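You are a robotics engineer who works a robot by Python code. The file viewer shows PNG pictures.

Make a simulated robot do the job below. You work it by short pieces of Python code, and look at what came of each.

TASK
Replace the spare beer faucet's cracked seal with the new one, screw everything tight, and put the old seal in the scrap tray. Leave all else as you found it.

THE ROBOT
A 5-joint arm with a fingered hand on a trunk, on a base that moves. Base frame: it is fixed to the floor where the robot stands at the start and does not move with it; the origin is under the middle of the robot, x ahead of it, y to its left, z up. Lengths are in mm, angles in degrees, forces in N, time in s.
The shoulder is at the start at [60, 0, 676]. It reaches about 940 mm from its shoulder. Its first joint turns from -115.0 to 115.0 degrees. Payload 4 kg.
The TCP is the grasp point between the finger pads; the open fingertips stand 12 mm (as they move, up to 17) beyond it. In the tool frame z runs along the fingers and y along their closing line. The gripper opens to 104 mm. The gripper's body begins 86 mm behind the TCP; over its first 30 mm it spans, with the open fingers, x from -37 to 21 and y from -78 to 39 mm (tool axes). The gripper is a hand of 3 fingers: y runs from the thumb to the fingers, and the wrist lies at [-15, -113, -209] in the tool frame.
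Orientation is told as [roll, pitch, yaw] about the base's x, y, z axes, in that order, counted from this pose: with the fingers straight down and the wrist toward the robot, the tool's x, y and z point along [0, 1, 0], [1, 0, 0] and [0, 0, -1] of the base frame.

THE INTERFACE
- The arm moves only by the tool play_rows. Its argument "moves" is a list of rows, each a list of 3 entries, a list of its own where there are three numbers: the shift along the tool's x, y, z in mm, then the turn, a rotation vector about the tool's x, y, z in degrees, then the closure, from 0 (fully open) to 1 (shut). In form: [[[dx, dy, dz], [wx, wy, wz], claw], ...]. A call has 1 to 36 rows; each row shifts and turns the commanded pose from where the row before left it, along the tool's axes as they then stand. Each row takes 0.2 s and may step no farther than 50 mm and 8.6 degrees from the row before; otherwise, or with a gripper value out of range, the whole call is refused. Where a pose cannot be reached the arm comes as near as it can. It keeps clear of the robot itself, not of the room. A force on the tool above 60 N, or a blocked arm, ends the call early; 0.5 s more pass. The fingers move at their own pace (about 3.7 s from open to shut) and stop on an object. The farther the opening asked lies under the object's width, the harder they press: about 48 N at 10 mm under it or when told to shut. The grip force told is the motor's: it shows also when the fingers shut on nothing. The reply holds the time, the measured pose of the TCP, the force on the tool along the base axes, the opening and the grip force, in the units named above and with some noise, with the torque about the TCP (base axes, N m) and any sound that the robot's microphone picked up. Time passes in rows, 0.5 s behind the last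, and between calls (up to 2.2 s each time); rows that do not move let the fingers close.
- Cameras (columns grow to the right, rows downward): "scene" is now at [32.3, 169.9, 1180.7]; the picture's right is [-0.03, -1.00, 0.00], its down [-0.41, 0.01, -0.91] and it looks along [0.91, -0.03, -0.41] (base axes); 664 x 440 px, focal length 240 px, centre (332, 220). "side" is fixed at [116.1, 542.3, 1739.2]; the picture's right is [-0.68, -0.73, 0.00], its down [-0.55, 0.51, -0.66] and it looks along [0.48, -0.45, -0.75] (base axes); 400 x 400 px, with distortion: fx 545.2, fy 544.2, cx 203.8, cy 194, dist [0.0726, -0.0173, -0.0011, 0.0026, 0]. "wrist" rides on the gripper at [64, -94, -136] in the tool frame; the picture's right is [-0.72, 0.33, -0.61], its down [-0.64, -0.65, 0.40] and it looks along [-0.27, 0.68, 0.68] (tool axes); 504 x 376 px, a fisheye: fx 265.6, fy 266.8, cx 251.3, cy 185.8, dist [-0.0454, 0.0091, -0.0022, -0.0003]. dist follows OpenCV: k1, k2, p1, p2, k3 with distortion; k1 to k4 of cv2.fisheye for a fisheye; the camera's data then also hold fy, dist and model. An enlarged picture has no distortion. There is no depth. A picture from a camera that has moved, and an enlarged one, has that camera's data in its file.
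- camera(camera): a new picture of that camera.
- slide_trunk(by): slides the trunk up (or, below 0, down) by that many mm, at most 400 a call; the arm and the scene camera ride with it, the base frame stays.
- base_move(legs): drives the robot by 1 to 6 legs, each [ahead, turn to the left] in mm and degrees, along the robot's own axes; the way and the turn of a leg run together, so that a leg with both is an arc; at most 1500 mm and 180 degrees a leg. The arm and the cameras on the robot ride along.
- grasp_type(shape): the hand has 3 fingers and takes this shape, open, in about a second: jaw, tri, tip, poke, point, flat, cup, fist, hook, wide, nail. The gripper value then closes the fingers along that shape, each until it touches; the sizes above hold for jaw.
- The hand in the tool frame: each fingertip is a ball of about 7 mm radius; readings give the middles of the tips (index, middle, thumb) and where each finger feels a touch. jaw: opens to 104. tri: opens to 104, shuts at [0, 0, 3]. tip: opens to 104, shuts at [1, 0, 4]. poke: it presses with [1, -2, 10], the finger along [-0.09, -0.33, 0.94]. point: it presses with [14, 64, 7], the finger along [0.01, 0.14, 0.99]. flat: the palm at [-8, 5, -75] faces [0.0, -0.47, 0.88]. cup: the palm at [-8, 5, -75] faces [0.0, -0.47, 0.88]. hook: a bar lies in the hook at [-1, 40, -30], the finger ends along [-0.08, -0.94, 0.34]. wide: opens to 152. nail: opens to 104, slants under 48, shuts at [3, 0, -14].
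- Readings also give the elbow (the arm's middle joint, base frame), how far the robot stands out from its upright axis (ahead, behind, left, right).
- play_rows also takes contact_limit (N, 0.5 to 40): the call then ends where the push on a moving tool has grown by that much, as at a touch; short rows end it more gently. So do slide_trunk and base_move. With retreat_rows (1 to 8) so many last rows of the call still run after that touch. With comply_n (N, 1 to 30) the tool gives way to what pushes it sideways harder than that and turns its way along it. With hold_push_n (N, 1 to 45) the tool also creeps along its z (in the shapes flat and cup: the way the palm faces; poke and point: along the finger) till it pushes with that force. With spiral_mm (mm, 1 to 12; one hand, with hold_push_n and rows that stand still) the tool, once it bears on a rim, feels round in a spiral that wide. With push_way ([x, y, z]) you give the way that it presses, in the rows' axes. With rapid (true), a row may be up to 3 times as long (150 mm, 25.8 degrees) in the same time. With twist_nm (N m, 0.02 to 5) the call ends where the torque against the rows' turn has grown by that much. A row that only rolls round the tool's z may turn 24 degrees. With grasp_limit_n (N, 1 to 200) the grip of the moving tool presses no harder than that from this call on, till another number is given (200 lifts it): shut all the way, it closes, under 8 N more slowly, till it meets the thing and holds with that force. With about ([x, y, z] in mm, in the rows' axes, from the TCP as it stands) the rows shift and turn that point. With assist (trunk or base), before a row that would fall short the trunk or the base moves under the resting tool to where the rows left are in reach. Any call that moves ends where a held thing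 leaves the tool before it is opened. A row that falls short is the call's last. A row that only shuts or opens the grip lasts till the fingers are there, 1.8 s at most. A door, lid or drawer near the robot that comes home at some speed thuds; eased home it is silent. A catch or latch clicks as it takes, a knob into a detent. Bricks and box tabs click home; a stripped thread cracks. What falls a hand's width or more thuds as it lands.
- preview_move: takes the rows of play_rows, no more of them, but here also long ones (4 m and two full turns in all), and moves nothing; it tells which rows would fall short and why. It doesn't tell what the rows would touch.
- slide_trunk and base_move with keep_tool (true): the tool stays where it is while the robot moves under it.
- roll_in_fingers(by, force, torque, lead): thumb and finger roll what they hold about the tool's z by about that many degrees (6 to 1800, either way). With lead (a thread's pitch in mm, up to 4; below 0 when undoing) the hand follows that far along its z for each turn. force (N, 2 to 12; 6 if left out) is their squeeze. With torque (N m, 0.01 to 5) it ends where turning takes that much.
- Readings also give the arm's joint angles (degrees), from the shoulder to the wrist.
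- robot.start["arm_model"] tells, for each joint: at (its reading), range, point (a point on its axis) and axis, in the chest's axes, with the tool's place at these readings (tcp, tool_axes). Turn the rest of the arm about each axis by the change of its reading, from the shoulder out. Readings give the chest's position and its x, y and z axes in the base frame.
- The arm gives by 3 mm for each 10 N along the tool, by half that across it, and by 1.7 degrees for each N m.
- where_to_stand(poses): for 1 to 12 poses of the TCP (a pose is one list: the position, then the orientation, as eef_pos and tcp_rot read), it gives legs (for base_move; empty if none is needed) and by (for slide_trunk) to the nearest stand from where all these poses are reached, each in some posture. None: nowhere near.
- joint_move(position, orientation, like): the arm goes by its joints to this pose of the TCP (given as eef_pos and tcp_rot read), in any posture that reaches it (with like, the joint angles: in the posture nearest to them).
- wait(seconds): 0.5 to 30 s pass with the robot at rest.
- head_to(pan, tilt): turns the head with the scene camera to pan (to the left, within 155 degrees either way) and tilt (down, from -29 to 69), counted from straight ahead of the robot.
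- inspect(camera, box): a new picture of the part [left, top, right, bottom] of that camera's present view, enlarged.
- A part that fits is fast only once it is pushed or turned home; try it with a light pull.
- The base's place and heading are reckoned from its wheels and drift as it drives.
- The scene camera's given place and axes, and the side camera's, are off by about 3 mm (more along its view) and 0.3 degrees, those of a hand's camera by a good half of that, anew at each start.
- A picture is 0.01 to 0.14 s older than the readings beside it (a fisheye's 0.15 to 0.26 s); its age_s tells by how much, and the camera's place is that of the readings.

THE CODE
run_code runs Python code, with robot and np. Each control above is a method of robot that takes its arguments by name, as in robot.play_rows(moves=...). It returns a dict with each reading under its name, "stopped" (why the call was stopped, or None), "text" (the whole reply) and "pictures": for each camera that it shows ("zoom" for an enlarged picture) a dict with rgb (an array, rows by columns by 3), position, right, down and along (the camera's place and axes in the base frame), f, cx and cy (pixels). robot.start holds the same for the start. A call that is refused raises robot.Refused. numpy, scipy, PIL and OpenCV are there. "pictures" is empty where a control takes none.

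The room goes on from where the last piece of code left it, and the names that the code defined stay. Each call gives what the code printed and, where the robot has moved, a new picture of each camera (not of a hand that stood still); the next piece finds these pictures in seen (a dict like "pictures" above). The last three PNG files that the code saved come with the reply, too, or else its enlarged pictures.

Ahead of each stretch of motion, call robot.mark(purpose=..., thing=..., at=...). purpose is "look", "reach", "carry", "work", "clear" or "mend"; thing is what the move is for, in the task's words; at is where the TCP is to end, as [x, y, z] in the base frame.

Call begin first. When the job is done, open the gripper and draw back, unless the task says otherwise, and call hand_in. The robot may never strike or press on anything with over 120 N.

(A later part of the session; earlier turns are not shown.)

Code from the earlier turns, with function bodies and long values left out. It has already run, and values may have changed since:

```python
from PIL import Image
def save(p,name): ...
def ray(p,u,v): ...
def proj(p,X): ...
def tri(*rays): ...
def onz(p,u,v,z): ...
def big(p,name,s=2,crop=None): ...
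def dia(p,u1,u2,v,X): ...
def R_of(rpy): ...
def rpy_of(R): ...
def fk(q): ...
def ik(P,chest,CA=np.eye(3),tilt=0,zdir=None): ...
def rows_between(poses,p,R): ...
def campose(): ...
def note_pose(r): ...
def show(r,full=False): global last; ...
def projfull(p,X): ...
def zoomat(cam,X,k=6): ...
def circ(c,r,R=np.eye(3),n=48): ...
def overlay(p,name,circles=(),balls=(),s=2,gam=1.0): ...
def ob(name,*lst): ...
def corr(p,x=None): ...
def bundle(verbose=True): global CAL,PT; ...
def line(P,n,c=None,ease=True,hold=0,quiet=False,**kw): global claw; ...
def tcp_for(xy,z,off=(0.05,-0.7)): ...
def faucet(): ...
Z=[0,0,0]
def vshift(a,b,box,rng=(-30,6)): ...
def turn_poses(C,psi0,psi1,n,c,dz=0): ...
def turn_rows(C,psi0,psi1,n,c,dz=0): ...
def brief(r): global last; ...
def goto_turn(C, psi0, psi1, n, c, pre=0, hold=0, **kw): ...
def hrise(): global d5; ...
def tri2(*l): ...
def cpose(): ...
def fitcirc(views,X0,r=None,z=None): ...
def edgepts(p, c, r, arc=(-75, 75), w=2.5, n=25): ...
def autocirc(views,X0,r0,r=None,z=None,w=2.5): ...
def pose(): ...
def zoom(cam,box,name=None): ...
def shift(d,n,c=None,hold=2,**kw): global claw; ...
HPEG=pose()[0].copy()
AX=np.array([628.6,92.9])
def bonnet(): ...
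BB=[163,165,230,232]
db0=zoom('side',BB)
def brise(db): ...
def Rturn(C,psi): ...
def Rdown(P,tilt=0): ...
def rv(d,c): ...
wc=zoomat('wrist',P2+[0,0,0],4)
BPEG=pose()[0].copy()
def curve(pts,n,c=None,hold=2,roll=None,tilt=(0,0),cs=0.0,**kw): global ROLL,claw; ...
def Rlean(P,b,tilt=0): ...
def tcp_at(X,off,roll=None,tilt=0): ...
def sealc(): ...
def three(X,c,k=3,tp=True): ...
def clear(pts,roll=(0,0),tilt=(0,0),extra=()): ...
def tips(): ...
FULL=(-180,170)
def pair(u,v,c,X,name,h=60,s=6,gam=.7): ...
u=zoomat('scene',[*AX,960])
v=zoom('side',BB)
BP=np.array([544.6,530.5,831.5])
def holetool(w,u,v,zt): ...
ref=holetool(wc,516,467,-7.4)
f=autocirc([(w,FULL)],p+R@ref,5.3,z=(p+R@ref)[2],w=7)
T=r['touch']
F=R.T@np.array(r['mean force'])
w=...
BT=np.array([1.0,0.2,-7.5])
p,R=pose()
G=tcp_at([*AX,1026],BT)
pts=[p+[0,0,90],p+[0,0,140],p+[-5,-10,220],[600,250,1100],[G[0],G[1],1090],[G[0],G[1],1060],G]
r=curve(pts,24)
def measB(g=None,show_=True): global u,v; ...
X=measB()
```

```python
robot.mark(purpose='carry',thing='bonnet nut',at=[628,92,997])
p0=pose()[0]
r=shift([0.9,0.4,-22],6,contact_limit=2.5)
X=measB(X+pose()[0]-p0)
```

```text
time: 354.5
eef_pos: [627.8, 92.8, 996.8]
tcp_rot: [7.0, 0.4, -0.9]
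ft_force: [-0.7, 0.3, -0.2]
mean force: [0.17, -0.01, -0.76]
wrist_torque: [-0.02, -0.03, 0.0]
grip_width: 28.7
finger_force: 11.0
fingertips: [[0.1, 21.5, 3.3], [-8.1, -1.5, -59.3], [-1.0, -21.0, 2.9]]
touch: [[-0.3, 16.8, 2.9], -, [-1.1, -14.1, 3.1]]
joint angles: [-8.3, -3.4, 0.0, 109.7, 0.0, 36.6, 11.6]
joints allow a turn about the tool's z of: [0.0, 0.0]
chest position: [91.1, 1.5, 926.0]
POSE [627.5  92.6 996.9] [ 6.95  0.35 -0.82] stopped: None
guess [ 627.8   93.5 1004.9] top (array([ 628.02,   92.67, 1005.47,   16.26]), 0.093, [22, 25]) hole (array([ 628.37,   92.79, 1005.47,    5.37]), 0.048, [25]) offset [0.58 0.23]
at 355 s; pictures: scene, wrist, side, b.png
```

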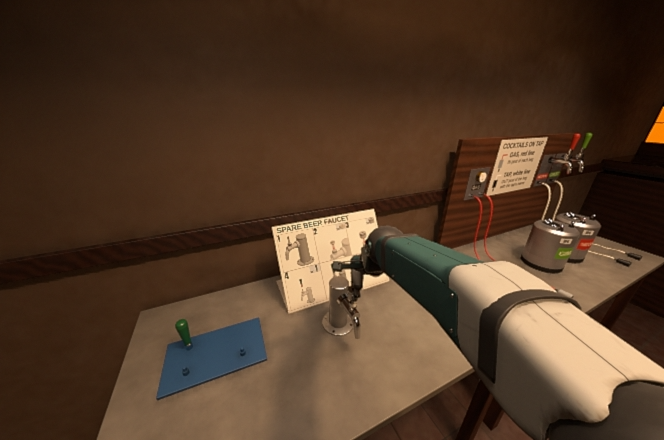

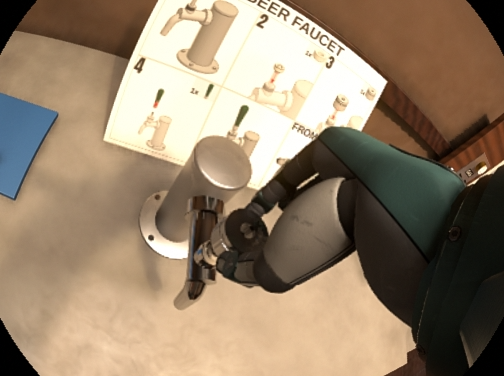

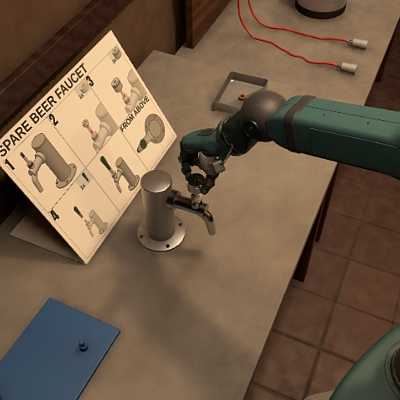

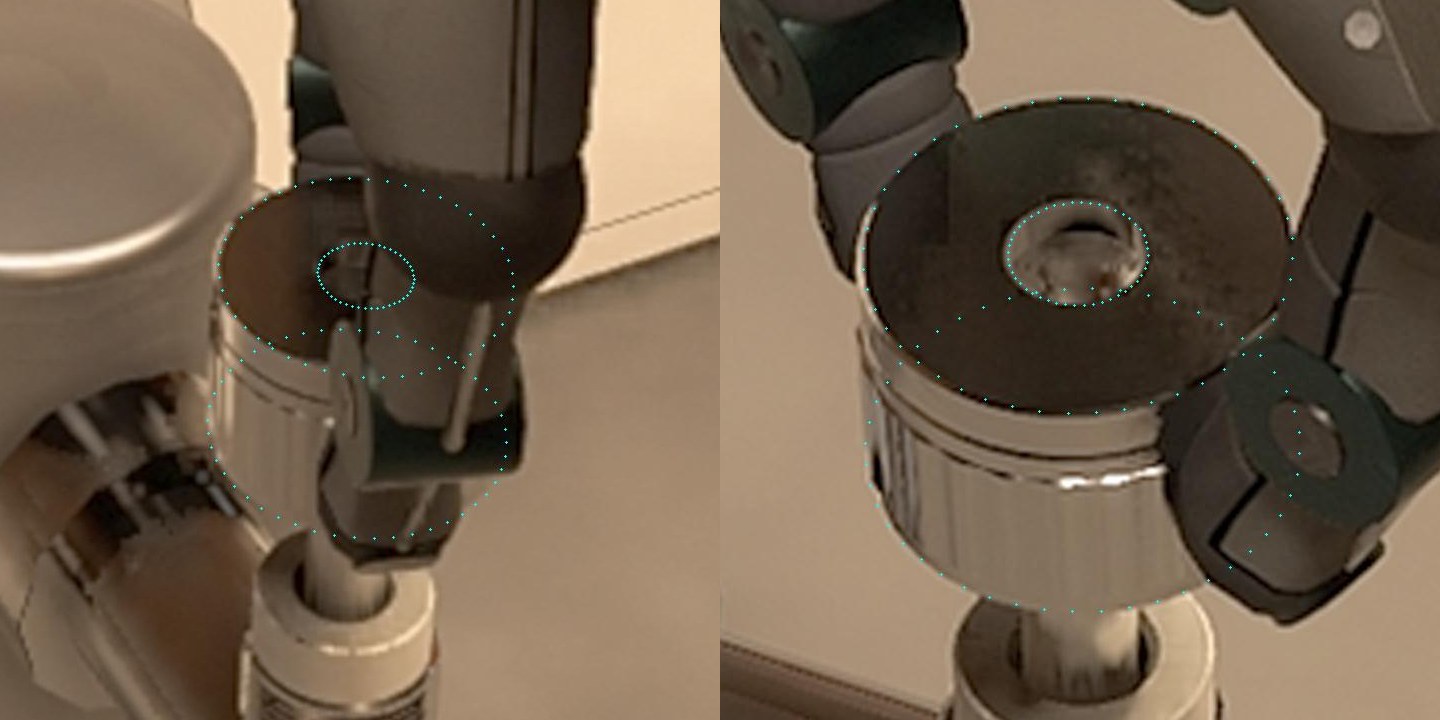

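```python
robot.mark(purpose='carry',thing='bonnet nut',at=[628,92.5,961.5])
p0=pose()[0]
r=shift([0.2,0,-40],18,contact_limit=3)
X=measB(X+pose()[0]-p0)
db=zoom('side',BB);hb=brise(db)
```

```text
time: 358.6
eef_pos: [627.1, 91.5, 960.7]
tcp_rot: [7.0, 0.4, -0.9]
ft_force: [2.7, 1.5, -0.9]
wrist_torque: [0.02, -0.05, 0.01]
grip_width: 28.1
finger_force: 10.6
fingertips: [[0.1, 20.7, 4.1], [-8.1, -1.5, -59.3], [-1.4, -20.5, 3.2]]
touch: [[-0.3, 17.2, 3.7], -, [-1.4, -15.1, 3.1]]
joint angles: [-8.3, -2.1, 0.0, 114.2, 0.0, 30.7, 11.6]
joints allow a turn about the tool's z of: [0.0, 0.0]
chest position: [91.4, 1.5, 926.0]
stopped in row 18: the force on the tool changed by as much as was asked; the commanded pose now lies on the row's line, as far along as the tool got
POSE [627.1  92.  961.2] [ 6.98  0.33 -0.93] stopped: stopped in row 18: the force on the tool changed by as much as was asked; the commanded pose now lies on the row's line, as far along as the tool got
guess [627.6  92.  969.7] top (array([628.5 ,  93.  , 970.  ,  16.25]), 0.183, [25, 23]) hole (array([628.61,  92.9 , 970.  ,   5.17]), 0.187, [19]) offset [ 0.1 -0.1]
bonnet rise 4.59 0.975
at 359 s; pictures: scene, wrist, side, b.png
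```

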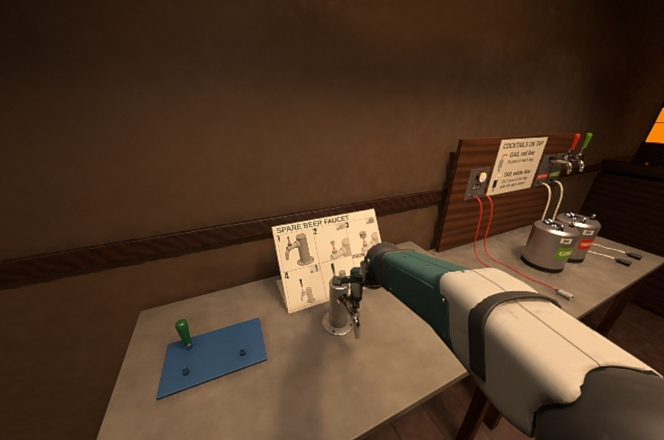

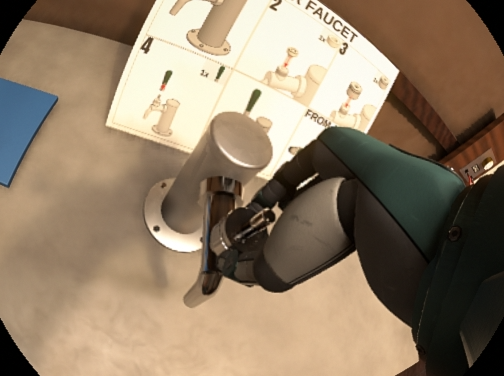

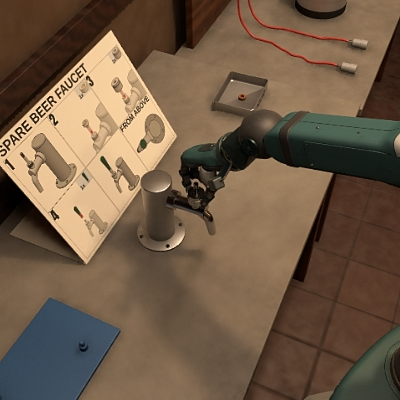

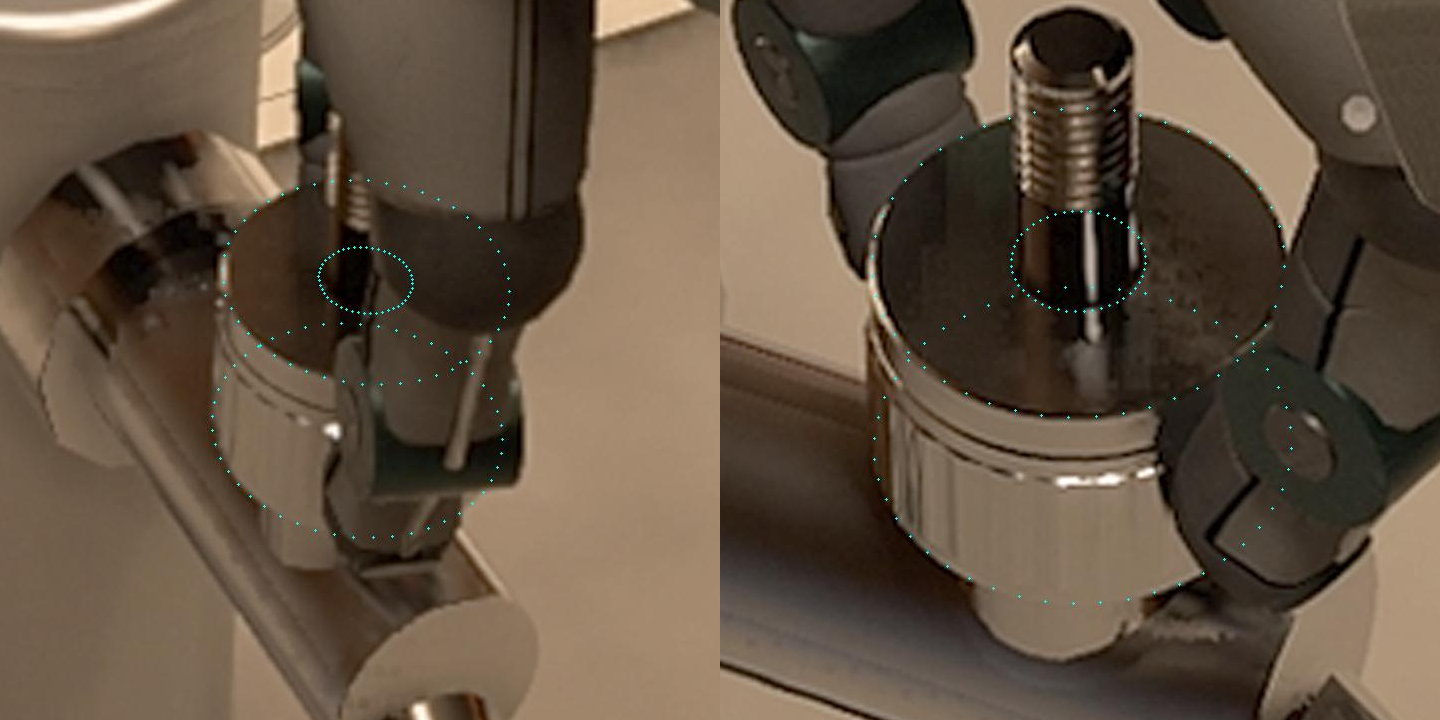

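```python
robot.mark(purpose='work',thing='bonnet nut',at=[627.5,92,961.5])
r=robot.roll_in_fingers(by=300,force=9);show(r)
db=zoom('side',BB);hb=brise(db);big(db,'a.png')
```

```text
time: 377.1
eef_pos: [626.6, 91.0, 961.2]
tcp_rot: [6.9, 0.4, -0.9]
ft_force: [0.1, 0.2, -0.1]
wrist_torque: [-0.04, -0.02, -0.01]
grip_width: 29.8
finger_force: 0.2
fingertips: [[7.4, 23.4, 3.9], [-9.3, -2.5, -52.3], [-9.1, -22.2, 3.0]]
joint angles: [-8.2, -2.1, 0.0, 114.1, 0.0, 30.8, 11.6]
chest position: [91.1, 1.5, 926.0]
fingers rolled: 304.0
strokes: 9
POSE [627.2  91.2 962. ] [ 6.95  0.42 -0.94] stopped: None
bonnet rise 2.9 0.979
at 377 s; pictures: scene, wrist, side, a.png
```

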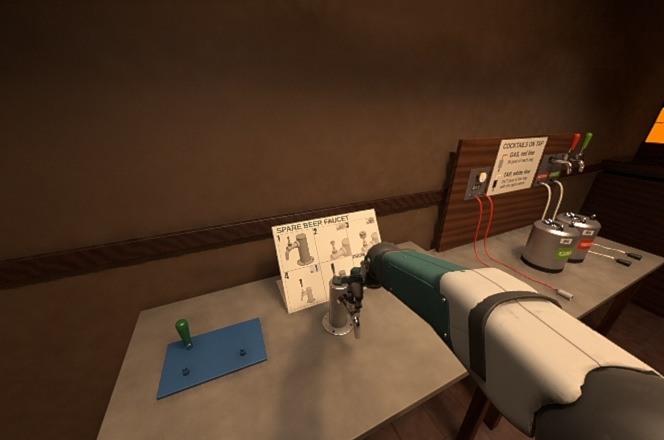

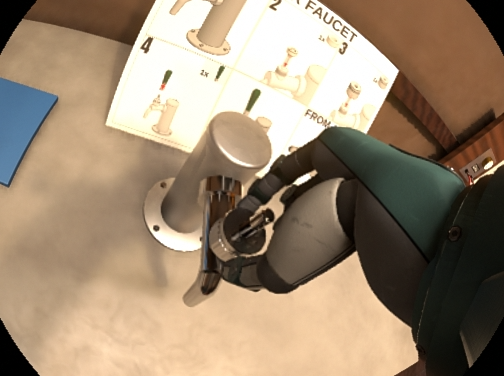

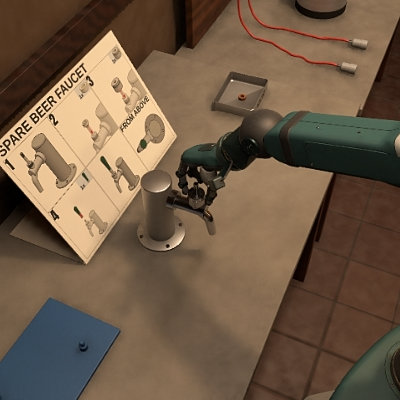

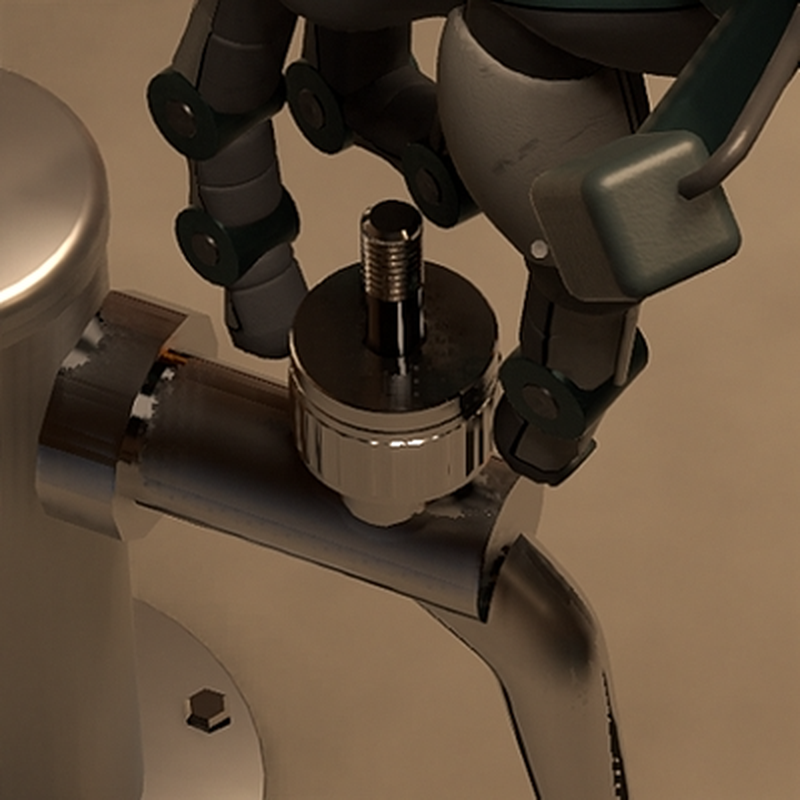

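```python
robot.mark(purpose='work',thing='bonnet nut',at=[627.5,92,961.5])
for i in range(2):
    r=robot.roll_in_fingers(by=330,force=10);brief(r);print(r['fingers rolled'],r['strokes'])
    db=zoom('side',BB);hb=brise(db)
    if r['stopped'] or np.linalg.norm(r['ft_force'])>5: break
print(r['text'])
Image.fromarray(np.hstack([db0['rgb'][110:290,120:280],db['rgb'][110:290,120:280]])).resize((1280,720),Image.LANCZOS).save('a.png')
```

```text
t 397.7 pinch [627.3  92.5 958.2] rpy [ 7.   0.4 -0.9] F [0.1, -0.14, 0.17] T [-0.01, 0.01, 0.01] w 33.2 0.1 None None 
330.0 9
bonnet rise 1.12 0.97
t 414.4 pinch [626.9  92.9 958.1] rpy [ 7.   0.4 -0.9] F [-1.0, 0.13, 0.02] T [0.01, 0.02, -0.01] w 36.9 0.0 None it turns too hard, or the strokes slip, at about 0.33 N m 
258.0 7
bonnet rise 0.13 0.971
time: 414.4
eef_pos: [627.5, 92.8, 960.3]
tcp_rot: [7.0, 0.4, -0.9]
ft_force: [0.2, 0.4, 0.0]
mean force: [-1.0, 0.13, 0.02]
wrist_torque: [0.01, 0.02, -0.01]
grip_width: 36.9
finger_force: 0.0
shape: tip
fingertips: [[-0.2, 27.0, 4.4], [-8.6, -3.5, -51.6], [1.3, -24.4, 3.4]]
joint angles: [-8.3, -2.1, 0.0, 114.2, 0.0, 30.7, 11.6]
elbow: [176.9, 5.4, 1266.8]
trunk travel left (down, up): [-439.0, 551.0]
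robot x, y, heading: [91.8, -0.9, 0.3]
stands out: [587.0, 286.0, 326.0, 326.0]
chest position: [91.1, 1.4, 926.0]
chest axes: [[1.0, 0.001, 0.0], [-0.001, 1.0, -0.0001], [0.0, 0.0001, 1.0]]
head pan, tilt: [-1.9, 24.2]
fingers rolled: 258.0
strokes: 7
stopped: it turns too hard, or the strokes slip, at about 0.33 N m
at 414 s; pictures: scene, wrist, side, a.png
```

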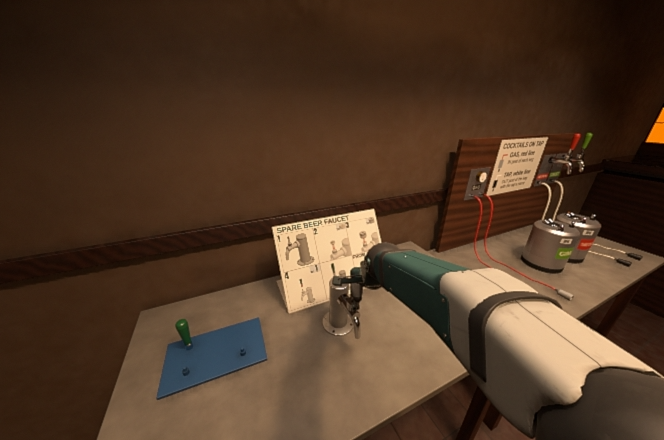

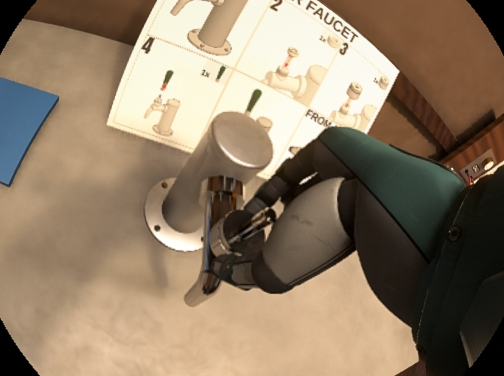

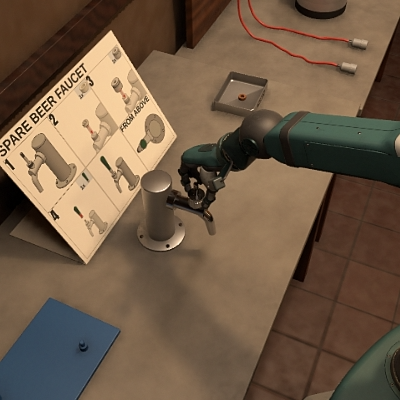

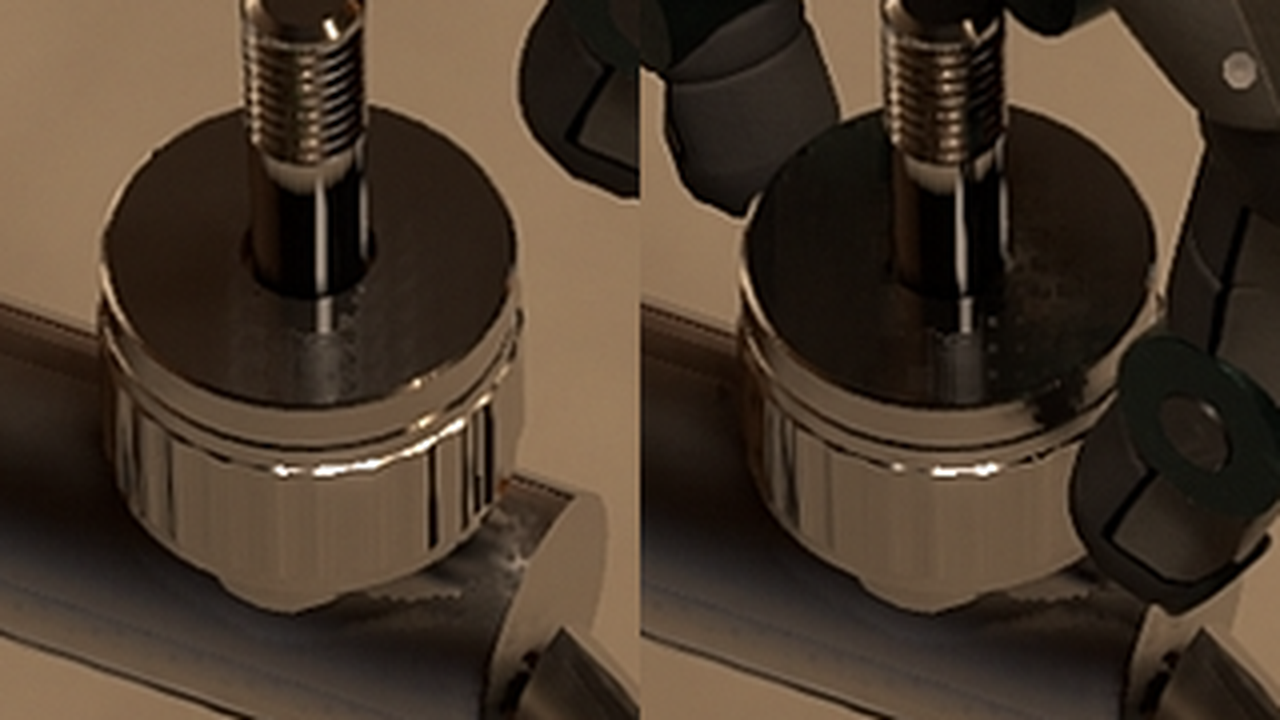

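```python
PC=np.array([0,-0.2,3.2])
robot.mark(purpose='work',thing='bonnet nut',at=[628.6,92,960.3])
r=shift([1.2,0,-1],1,c=1.0,hold=3,grasp_limit_n=30)
p,R=pose();C=p+R@PC;print(C);dbA=zoom('side',BB)
psi=-10
for a in (-18,-25,-32):
    r=robot.play_rows(moves=turn_rows(C,psi,a,4,1.0),twist_nm=0.45);brief(r);psi=a
    db=zoom('side',BB);brise(db)
    if r['stopped'] or np.linalg.norm(r['ft_force'])>15 or r['wrist_torque'][2]>0.4: break
print(r['fingertips'])
Image.fromarray(np.hstack([dbA['rgb'][110:290,120:280],db['rgb'][110:290,120:280]])).resize((1280,720),Image.LANCZOS).save('a.png')
```

```text
time: 415.7
eef_pos: [627.7, 90.9, 959.6]
tcp_rot: [7.0, 0.4, -1.0]
ft_force: [-1.8, 0.6, 0.3]
mean force: [-1.57, -0.12, 0.35]
wrist_torque: [-0.01, -0.01, 0.0]
grip_width: 25.5
finger_force: 30.3
fingertips: [[0.6, 20.2, 3.8], [-8.1, -2.7, -53.3], [0.8, -19.1, 2.9]]
touch: [[1.0, 16.9, 3.9], -, [-0.3, -14.5, 3.4]]
joint angles: [-8.2, -1.9, 0.0, 114.2, 0.0, 30.5, 11.6]
joints allow a turn about the tool's z of: [0.0, 0.0]
chest position: [90.9, 1.5, 926.0]
POSE [627.7  90.8 960.3] [ 6.93  0.37 -1.06] stopped: None
[627.44319988  91.23697681 957.14414124]
t 417.0 pinch [627.9  92.7 957.9] rpy [13.2  0.2 -9.2] F [-2.1, 2.5, 1.3] T [0.02, 0.06, 0.07] w 24.9 30.8 [[0.4, 18.1, 4.3], None, [-3.7, -13.9, 2.4]] None 
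bonnet rise 0.02 0.978
t 418.1 pinch [628.7  92.5 957.9] rpy [ 18.6   0.3 -15.6] F [-2.5, 0.5, 0.6] T [-0.01, 0.01, 0.2] w 24.3 29.7 [[0.8, 17.8, 4.1], None, [-3.5, -14.5, 2.6]] None 
bonnet rise -0.04 0.985
t 419.2 pinch [627.7  93.7 958.2] rpy [ 25.2   0.2 -22.5] F [-1.2, 0.0, 1.1] T [0.0, 0.05, 0.33] w 24.3 30.2 [[1.0, 16.9, 4.5], None, [-2.9, -14.7, 2.5]] None 
bonnet rise -0.08 0.996
[[1.4, 21.6, 4.7], [-7.6, -2.5, -59.1], [-3.1, -18.0, 1.6]]
at 419 s; pictures: scene, wrist, side, a.png
```

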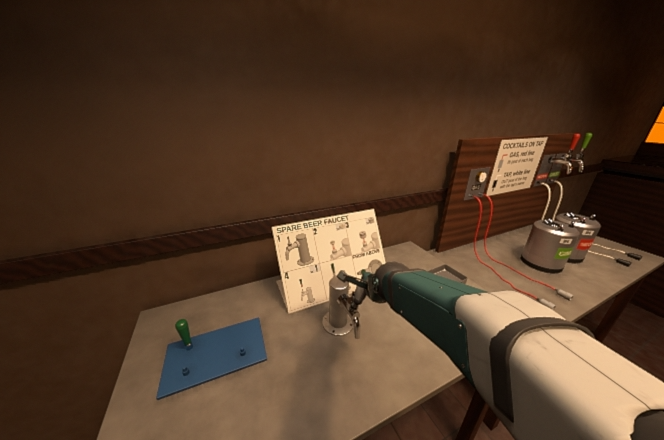

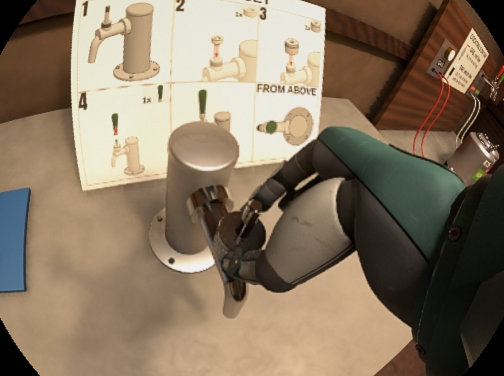

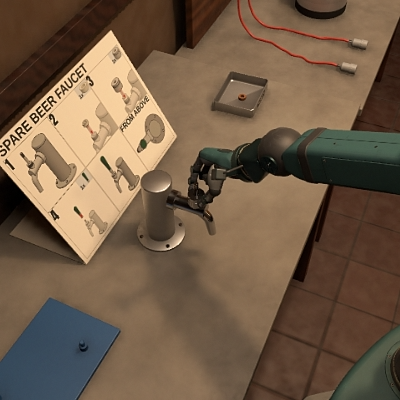

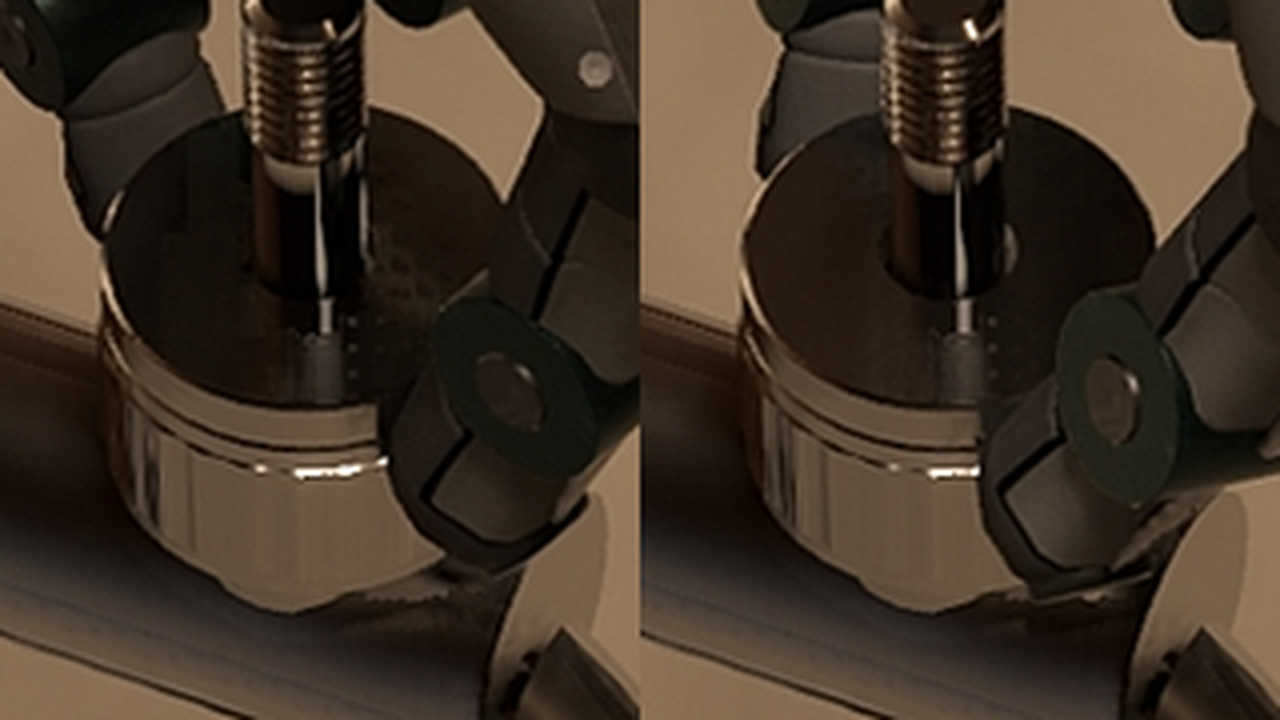

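```python
robot.mark(purpose='work',thing='bonnet nut',at=[628,92,960.3])
r=robot.play_rows(moves=turn_rows(C,-32,-38,4,1.0),twist_nm=0.2);brief(r);print([l for l in r['text'].split('\n') if 'heard' in l])
dbB=zoom('side',BB);brise(dbB)
robot.mark(purpose='clear',thing='bonnet nut',at=[628,92,1030])
r=robot.play_rows(moves=[[Z,Z,0.56]]*2);claw=0.56;brief(r)
db=zoom('side',BB);brise(db)
Image.fromarray(np.hstack([d['rgb'][110:290,120:280] for d in (db0,dbB,db)])).resize((1440,540),Image.LANCZOS).save('a.png')
```

```text
t 420.5 pinch [628.2  95.1 957.9] rpy [ 32.    0.1 -28.2] F [-2.7, -2.8, 1.2] T [-0.05, -0.09, 0.45] w 23.6 30.1 [[-1.1, 17.6, 3.0], None, [0.1, -14.5, 2.5]] None 
[]
bonnet rise -0.13 0.994
t 421.8 pinch [629.4  92.2 957.6] rpy [ 32.2   0.3 -28.8] F [-0.91, -0.87, -0.06] T [-0.02, 0.0, 0.0] w 46.9 0.0 None None 
bonnet rise -0.0 0.998
at 422 s; pictures: scene, wrist, side, a.png
```

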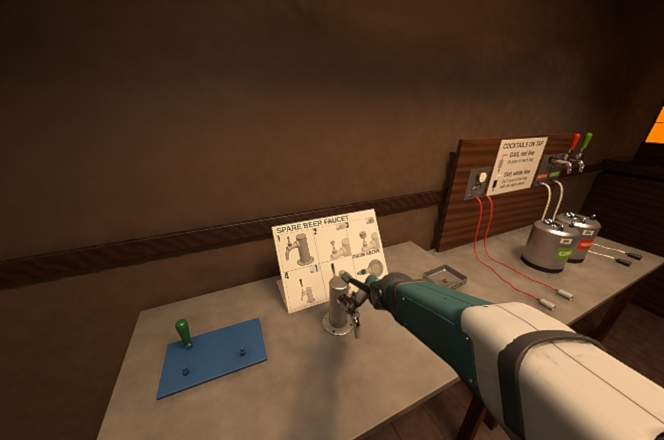

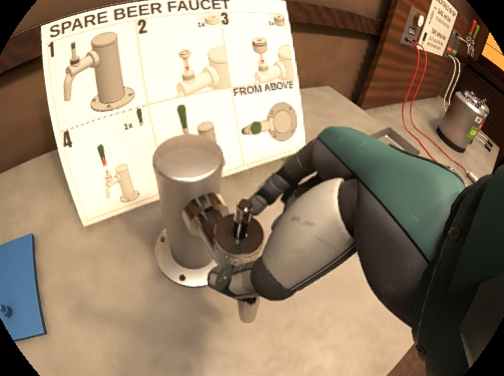

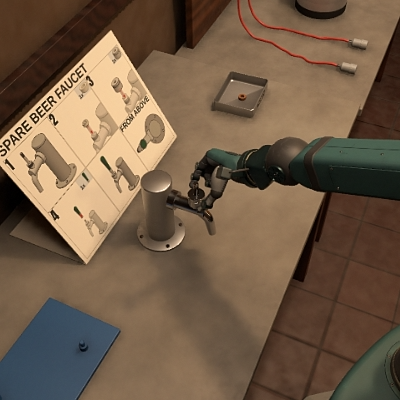

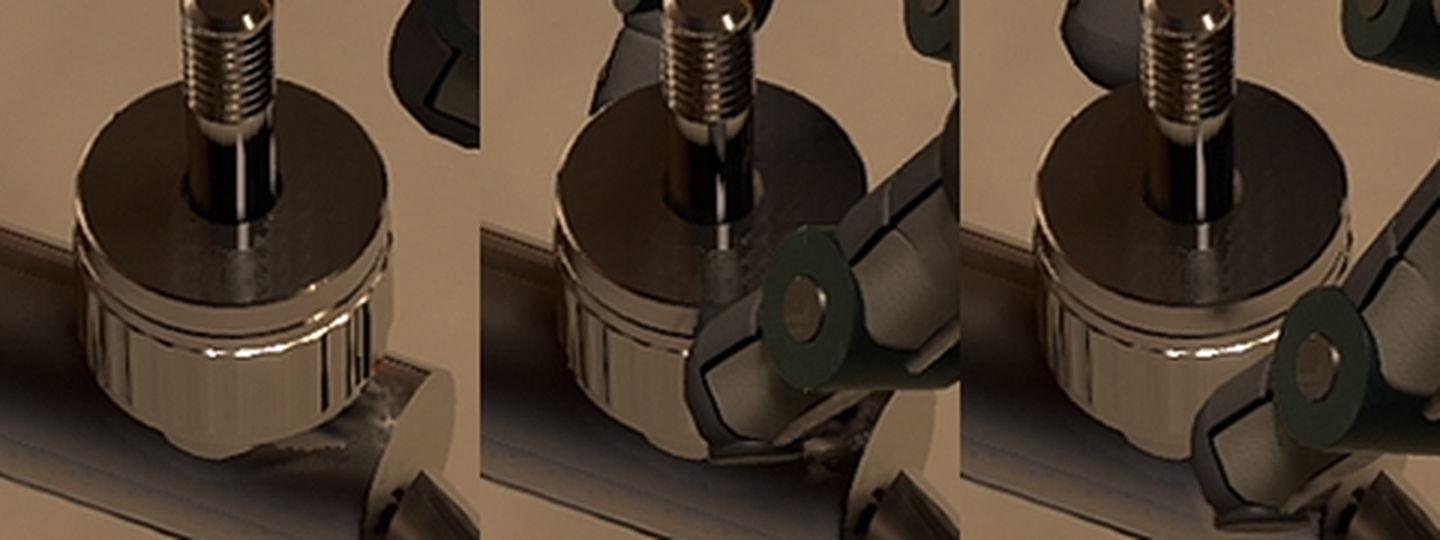

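```python
p,R=pose();ROLL=rpy_of(R)[0]
G=HPEG+[0.5,-0.5,36]
pts=[p+[0,0,90],p+[0,0,150],[625,280,1080],[G[0],G[1],1030],[G[0],G[1],980],G]
robot.mark(purpose='reach',thing='faucet handle',at=G.tolist())
uhp=zoomat('scene',[619,560,860])
r=curve(pts,22,c=0.58,roll=0)
HP=np.array([619.2,560.3])
def hc(xy,zb): return [([*xy,zb],9.5),([*xy,zb+18],9.5),([*xy,zb+88],14.6)]
w=zoomat('wrist',[*HP,885],3);overlay(corr(w),'a.png',hc(HP,808.4),tips(),gam=.7);overlay(corr(uhp),'b.png',hc(HP,808.4),gam=.7)
db=zoom('side',BB);brise(db)
```

```text
time: 426.7
eef_pos: [622.1, 561.8, 928.3]
tcp_rot: [0.1, -0.1, 48.7]
ft_force: [0.3, -0.7, 0.4]
mean force: [-0.11, -0.04, -0.17]
wrist_torque: [0.01, 0.0, 0.03]
grip_width: 43.4
finger_force: 0.1
fingertips: [[-0.2, 28.6, 4.3], [-9.2, -3.8, -47.4], [0.3, -29.7, 3.2]]
joint angles: [-48.8, 43.7, 0.0, 53.7, 0.0, 45.4, 0.2]
joints allow a turn about the tool's z of: [0.0, 0.0]
chest position: [91.1, 1.5, 926.0]
POSE [621.8 562.  929. ] [ 0.05 -0.16 48.79] stopped: None
bonnet rise -0.02 0.997
at 427 s; pictures: scene, wrist, side, a.png, b.png
```

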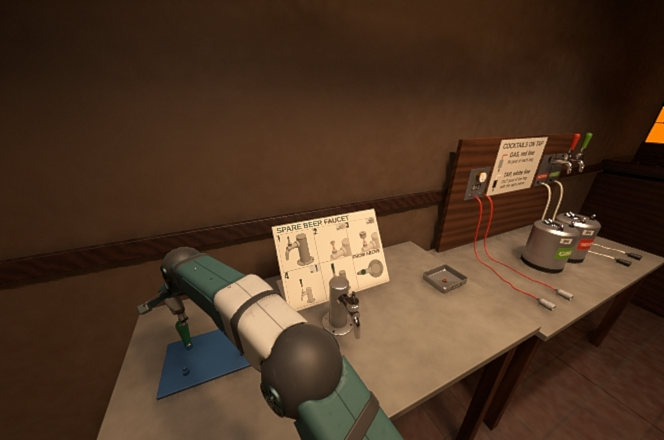

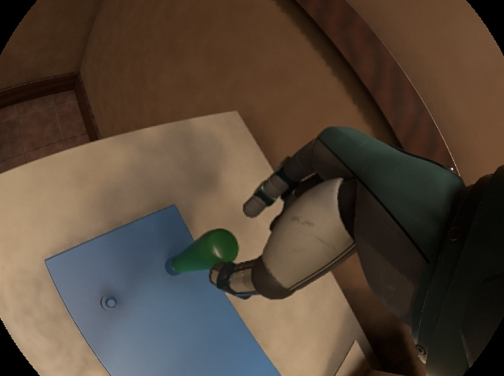

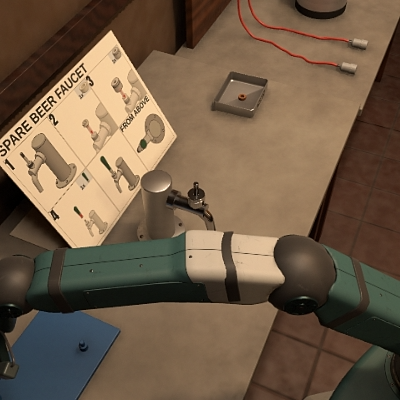

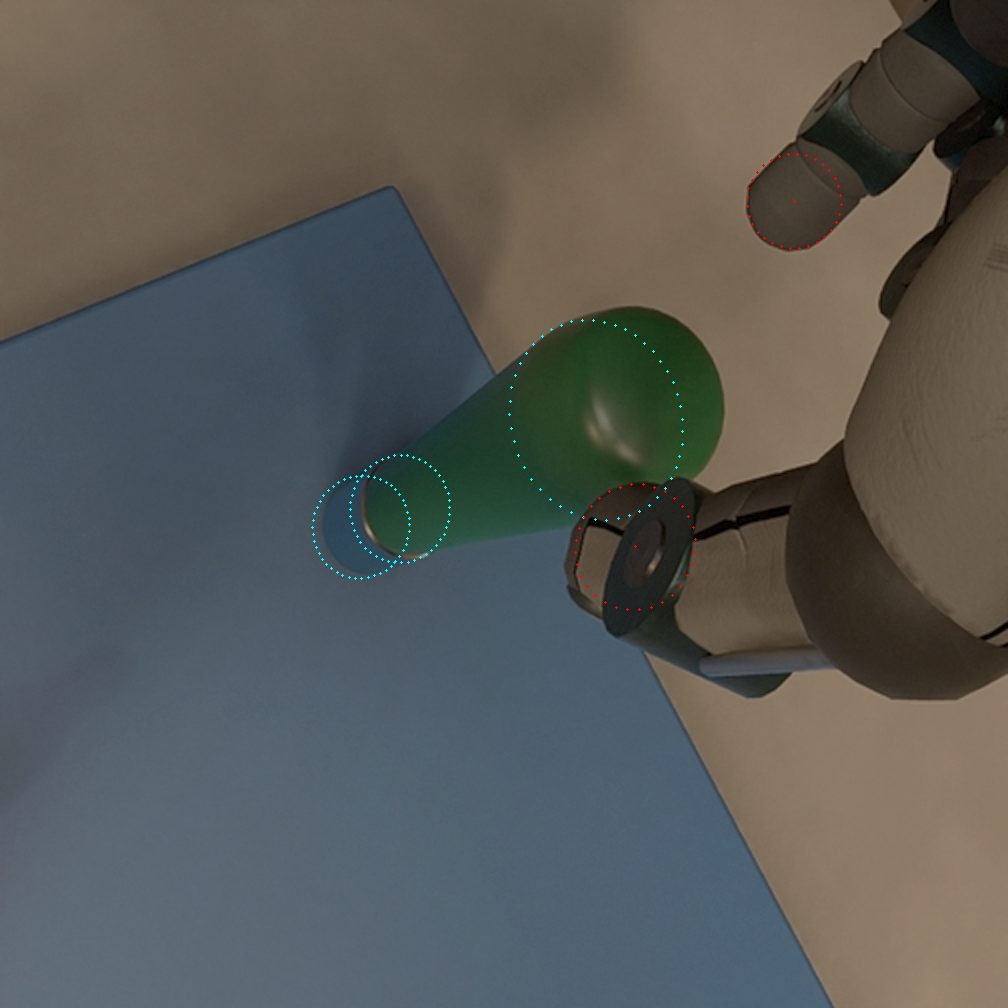

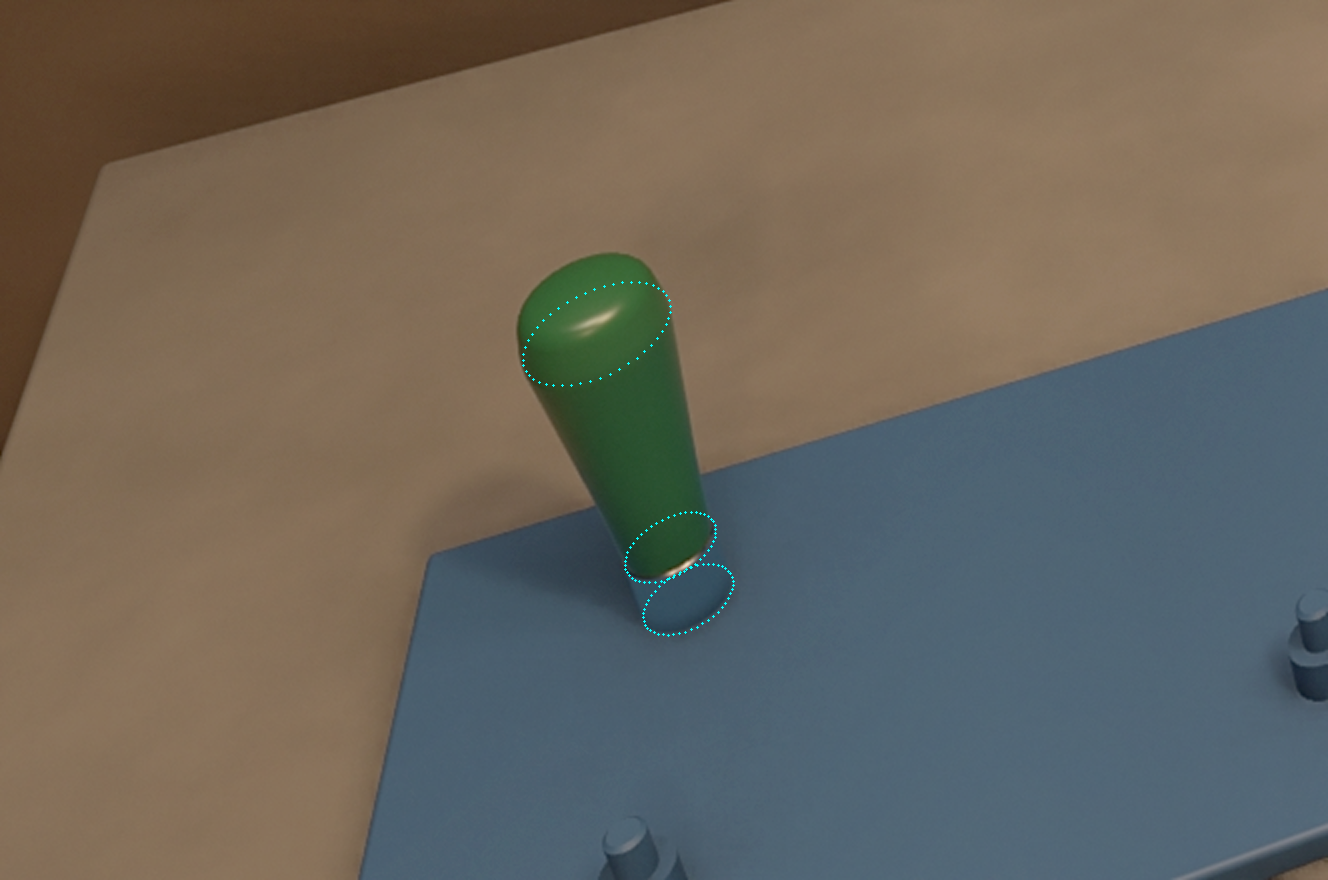

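```python
G=np.array([619.3,560.6,893.5])
robot.mark(purpose='reach',thing='faucet handle',at=G.tolist())
p,R=pose()
r=shift(G-p,7,contact_limit=4)
p,R=pose()
w=zoomat('wrist',p+R@np.array([0,0,30]),3);u=zoomat('scene',[619,560,860])
c=[(p+R@np.array([0,-.4,z]),r_) for z,r_ in ((82,9.5),(64,9.5),(-6,14.6))]
overlay(corr(w),'a.png',c,tips(),gam=.7);overlay(corr(u),'b.png',c,tips(),gam=.7)
f=autocirc([(w,(-75,75))],c[0][0],9.5,z=c[0][0][2],w=6);print(f,R.T@(f[0][:3]-p))
```

```text
time: 428.7
eef_pos: [620.3, 559.2, 892.4]
tcp_rot: [0.0, -0.2, 48.7]
ft_force: [-0.5, 0.3, -0.5]
mean force: [-0.27, -0.15, 0.09]
wrist_torque: [0.0, 0.02, -0.02]
grip_width: 43.4
finger_force: 0.1
fingertips: [[-0.2, 28.6, 4.3], [-9.2, -3.8, -47.4], [0.3, -29.7, 3.2]]
joint angles: [-48.8, 43.7, 0.0, 59.4, 0.0, 39.8, 0.2]
joints allow a turn about the tool's z of: [0.0, 0.0]
chest position: [91.1, 1.6, 926.0]
POSE [619.8 559.3 892.7] [ 0.15 -0.15 48.71] stopped: None
(array([618.94, 560.3 , 810.66,   9.42]), 0.03, [25]) [ 1.11863392e+00 -6.23450181e-04  8.20087315e+01]
at 429 s; pictures: scene, wrist, side, a.png, b.png
```

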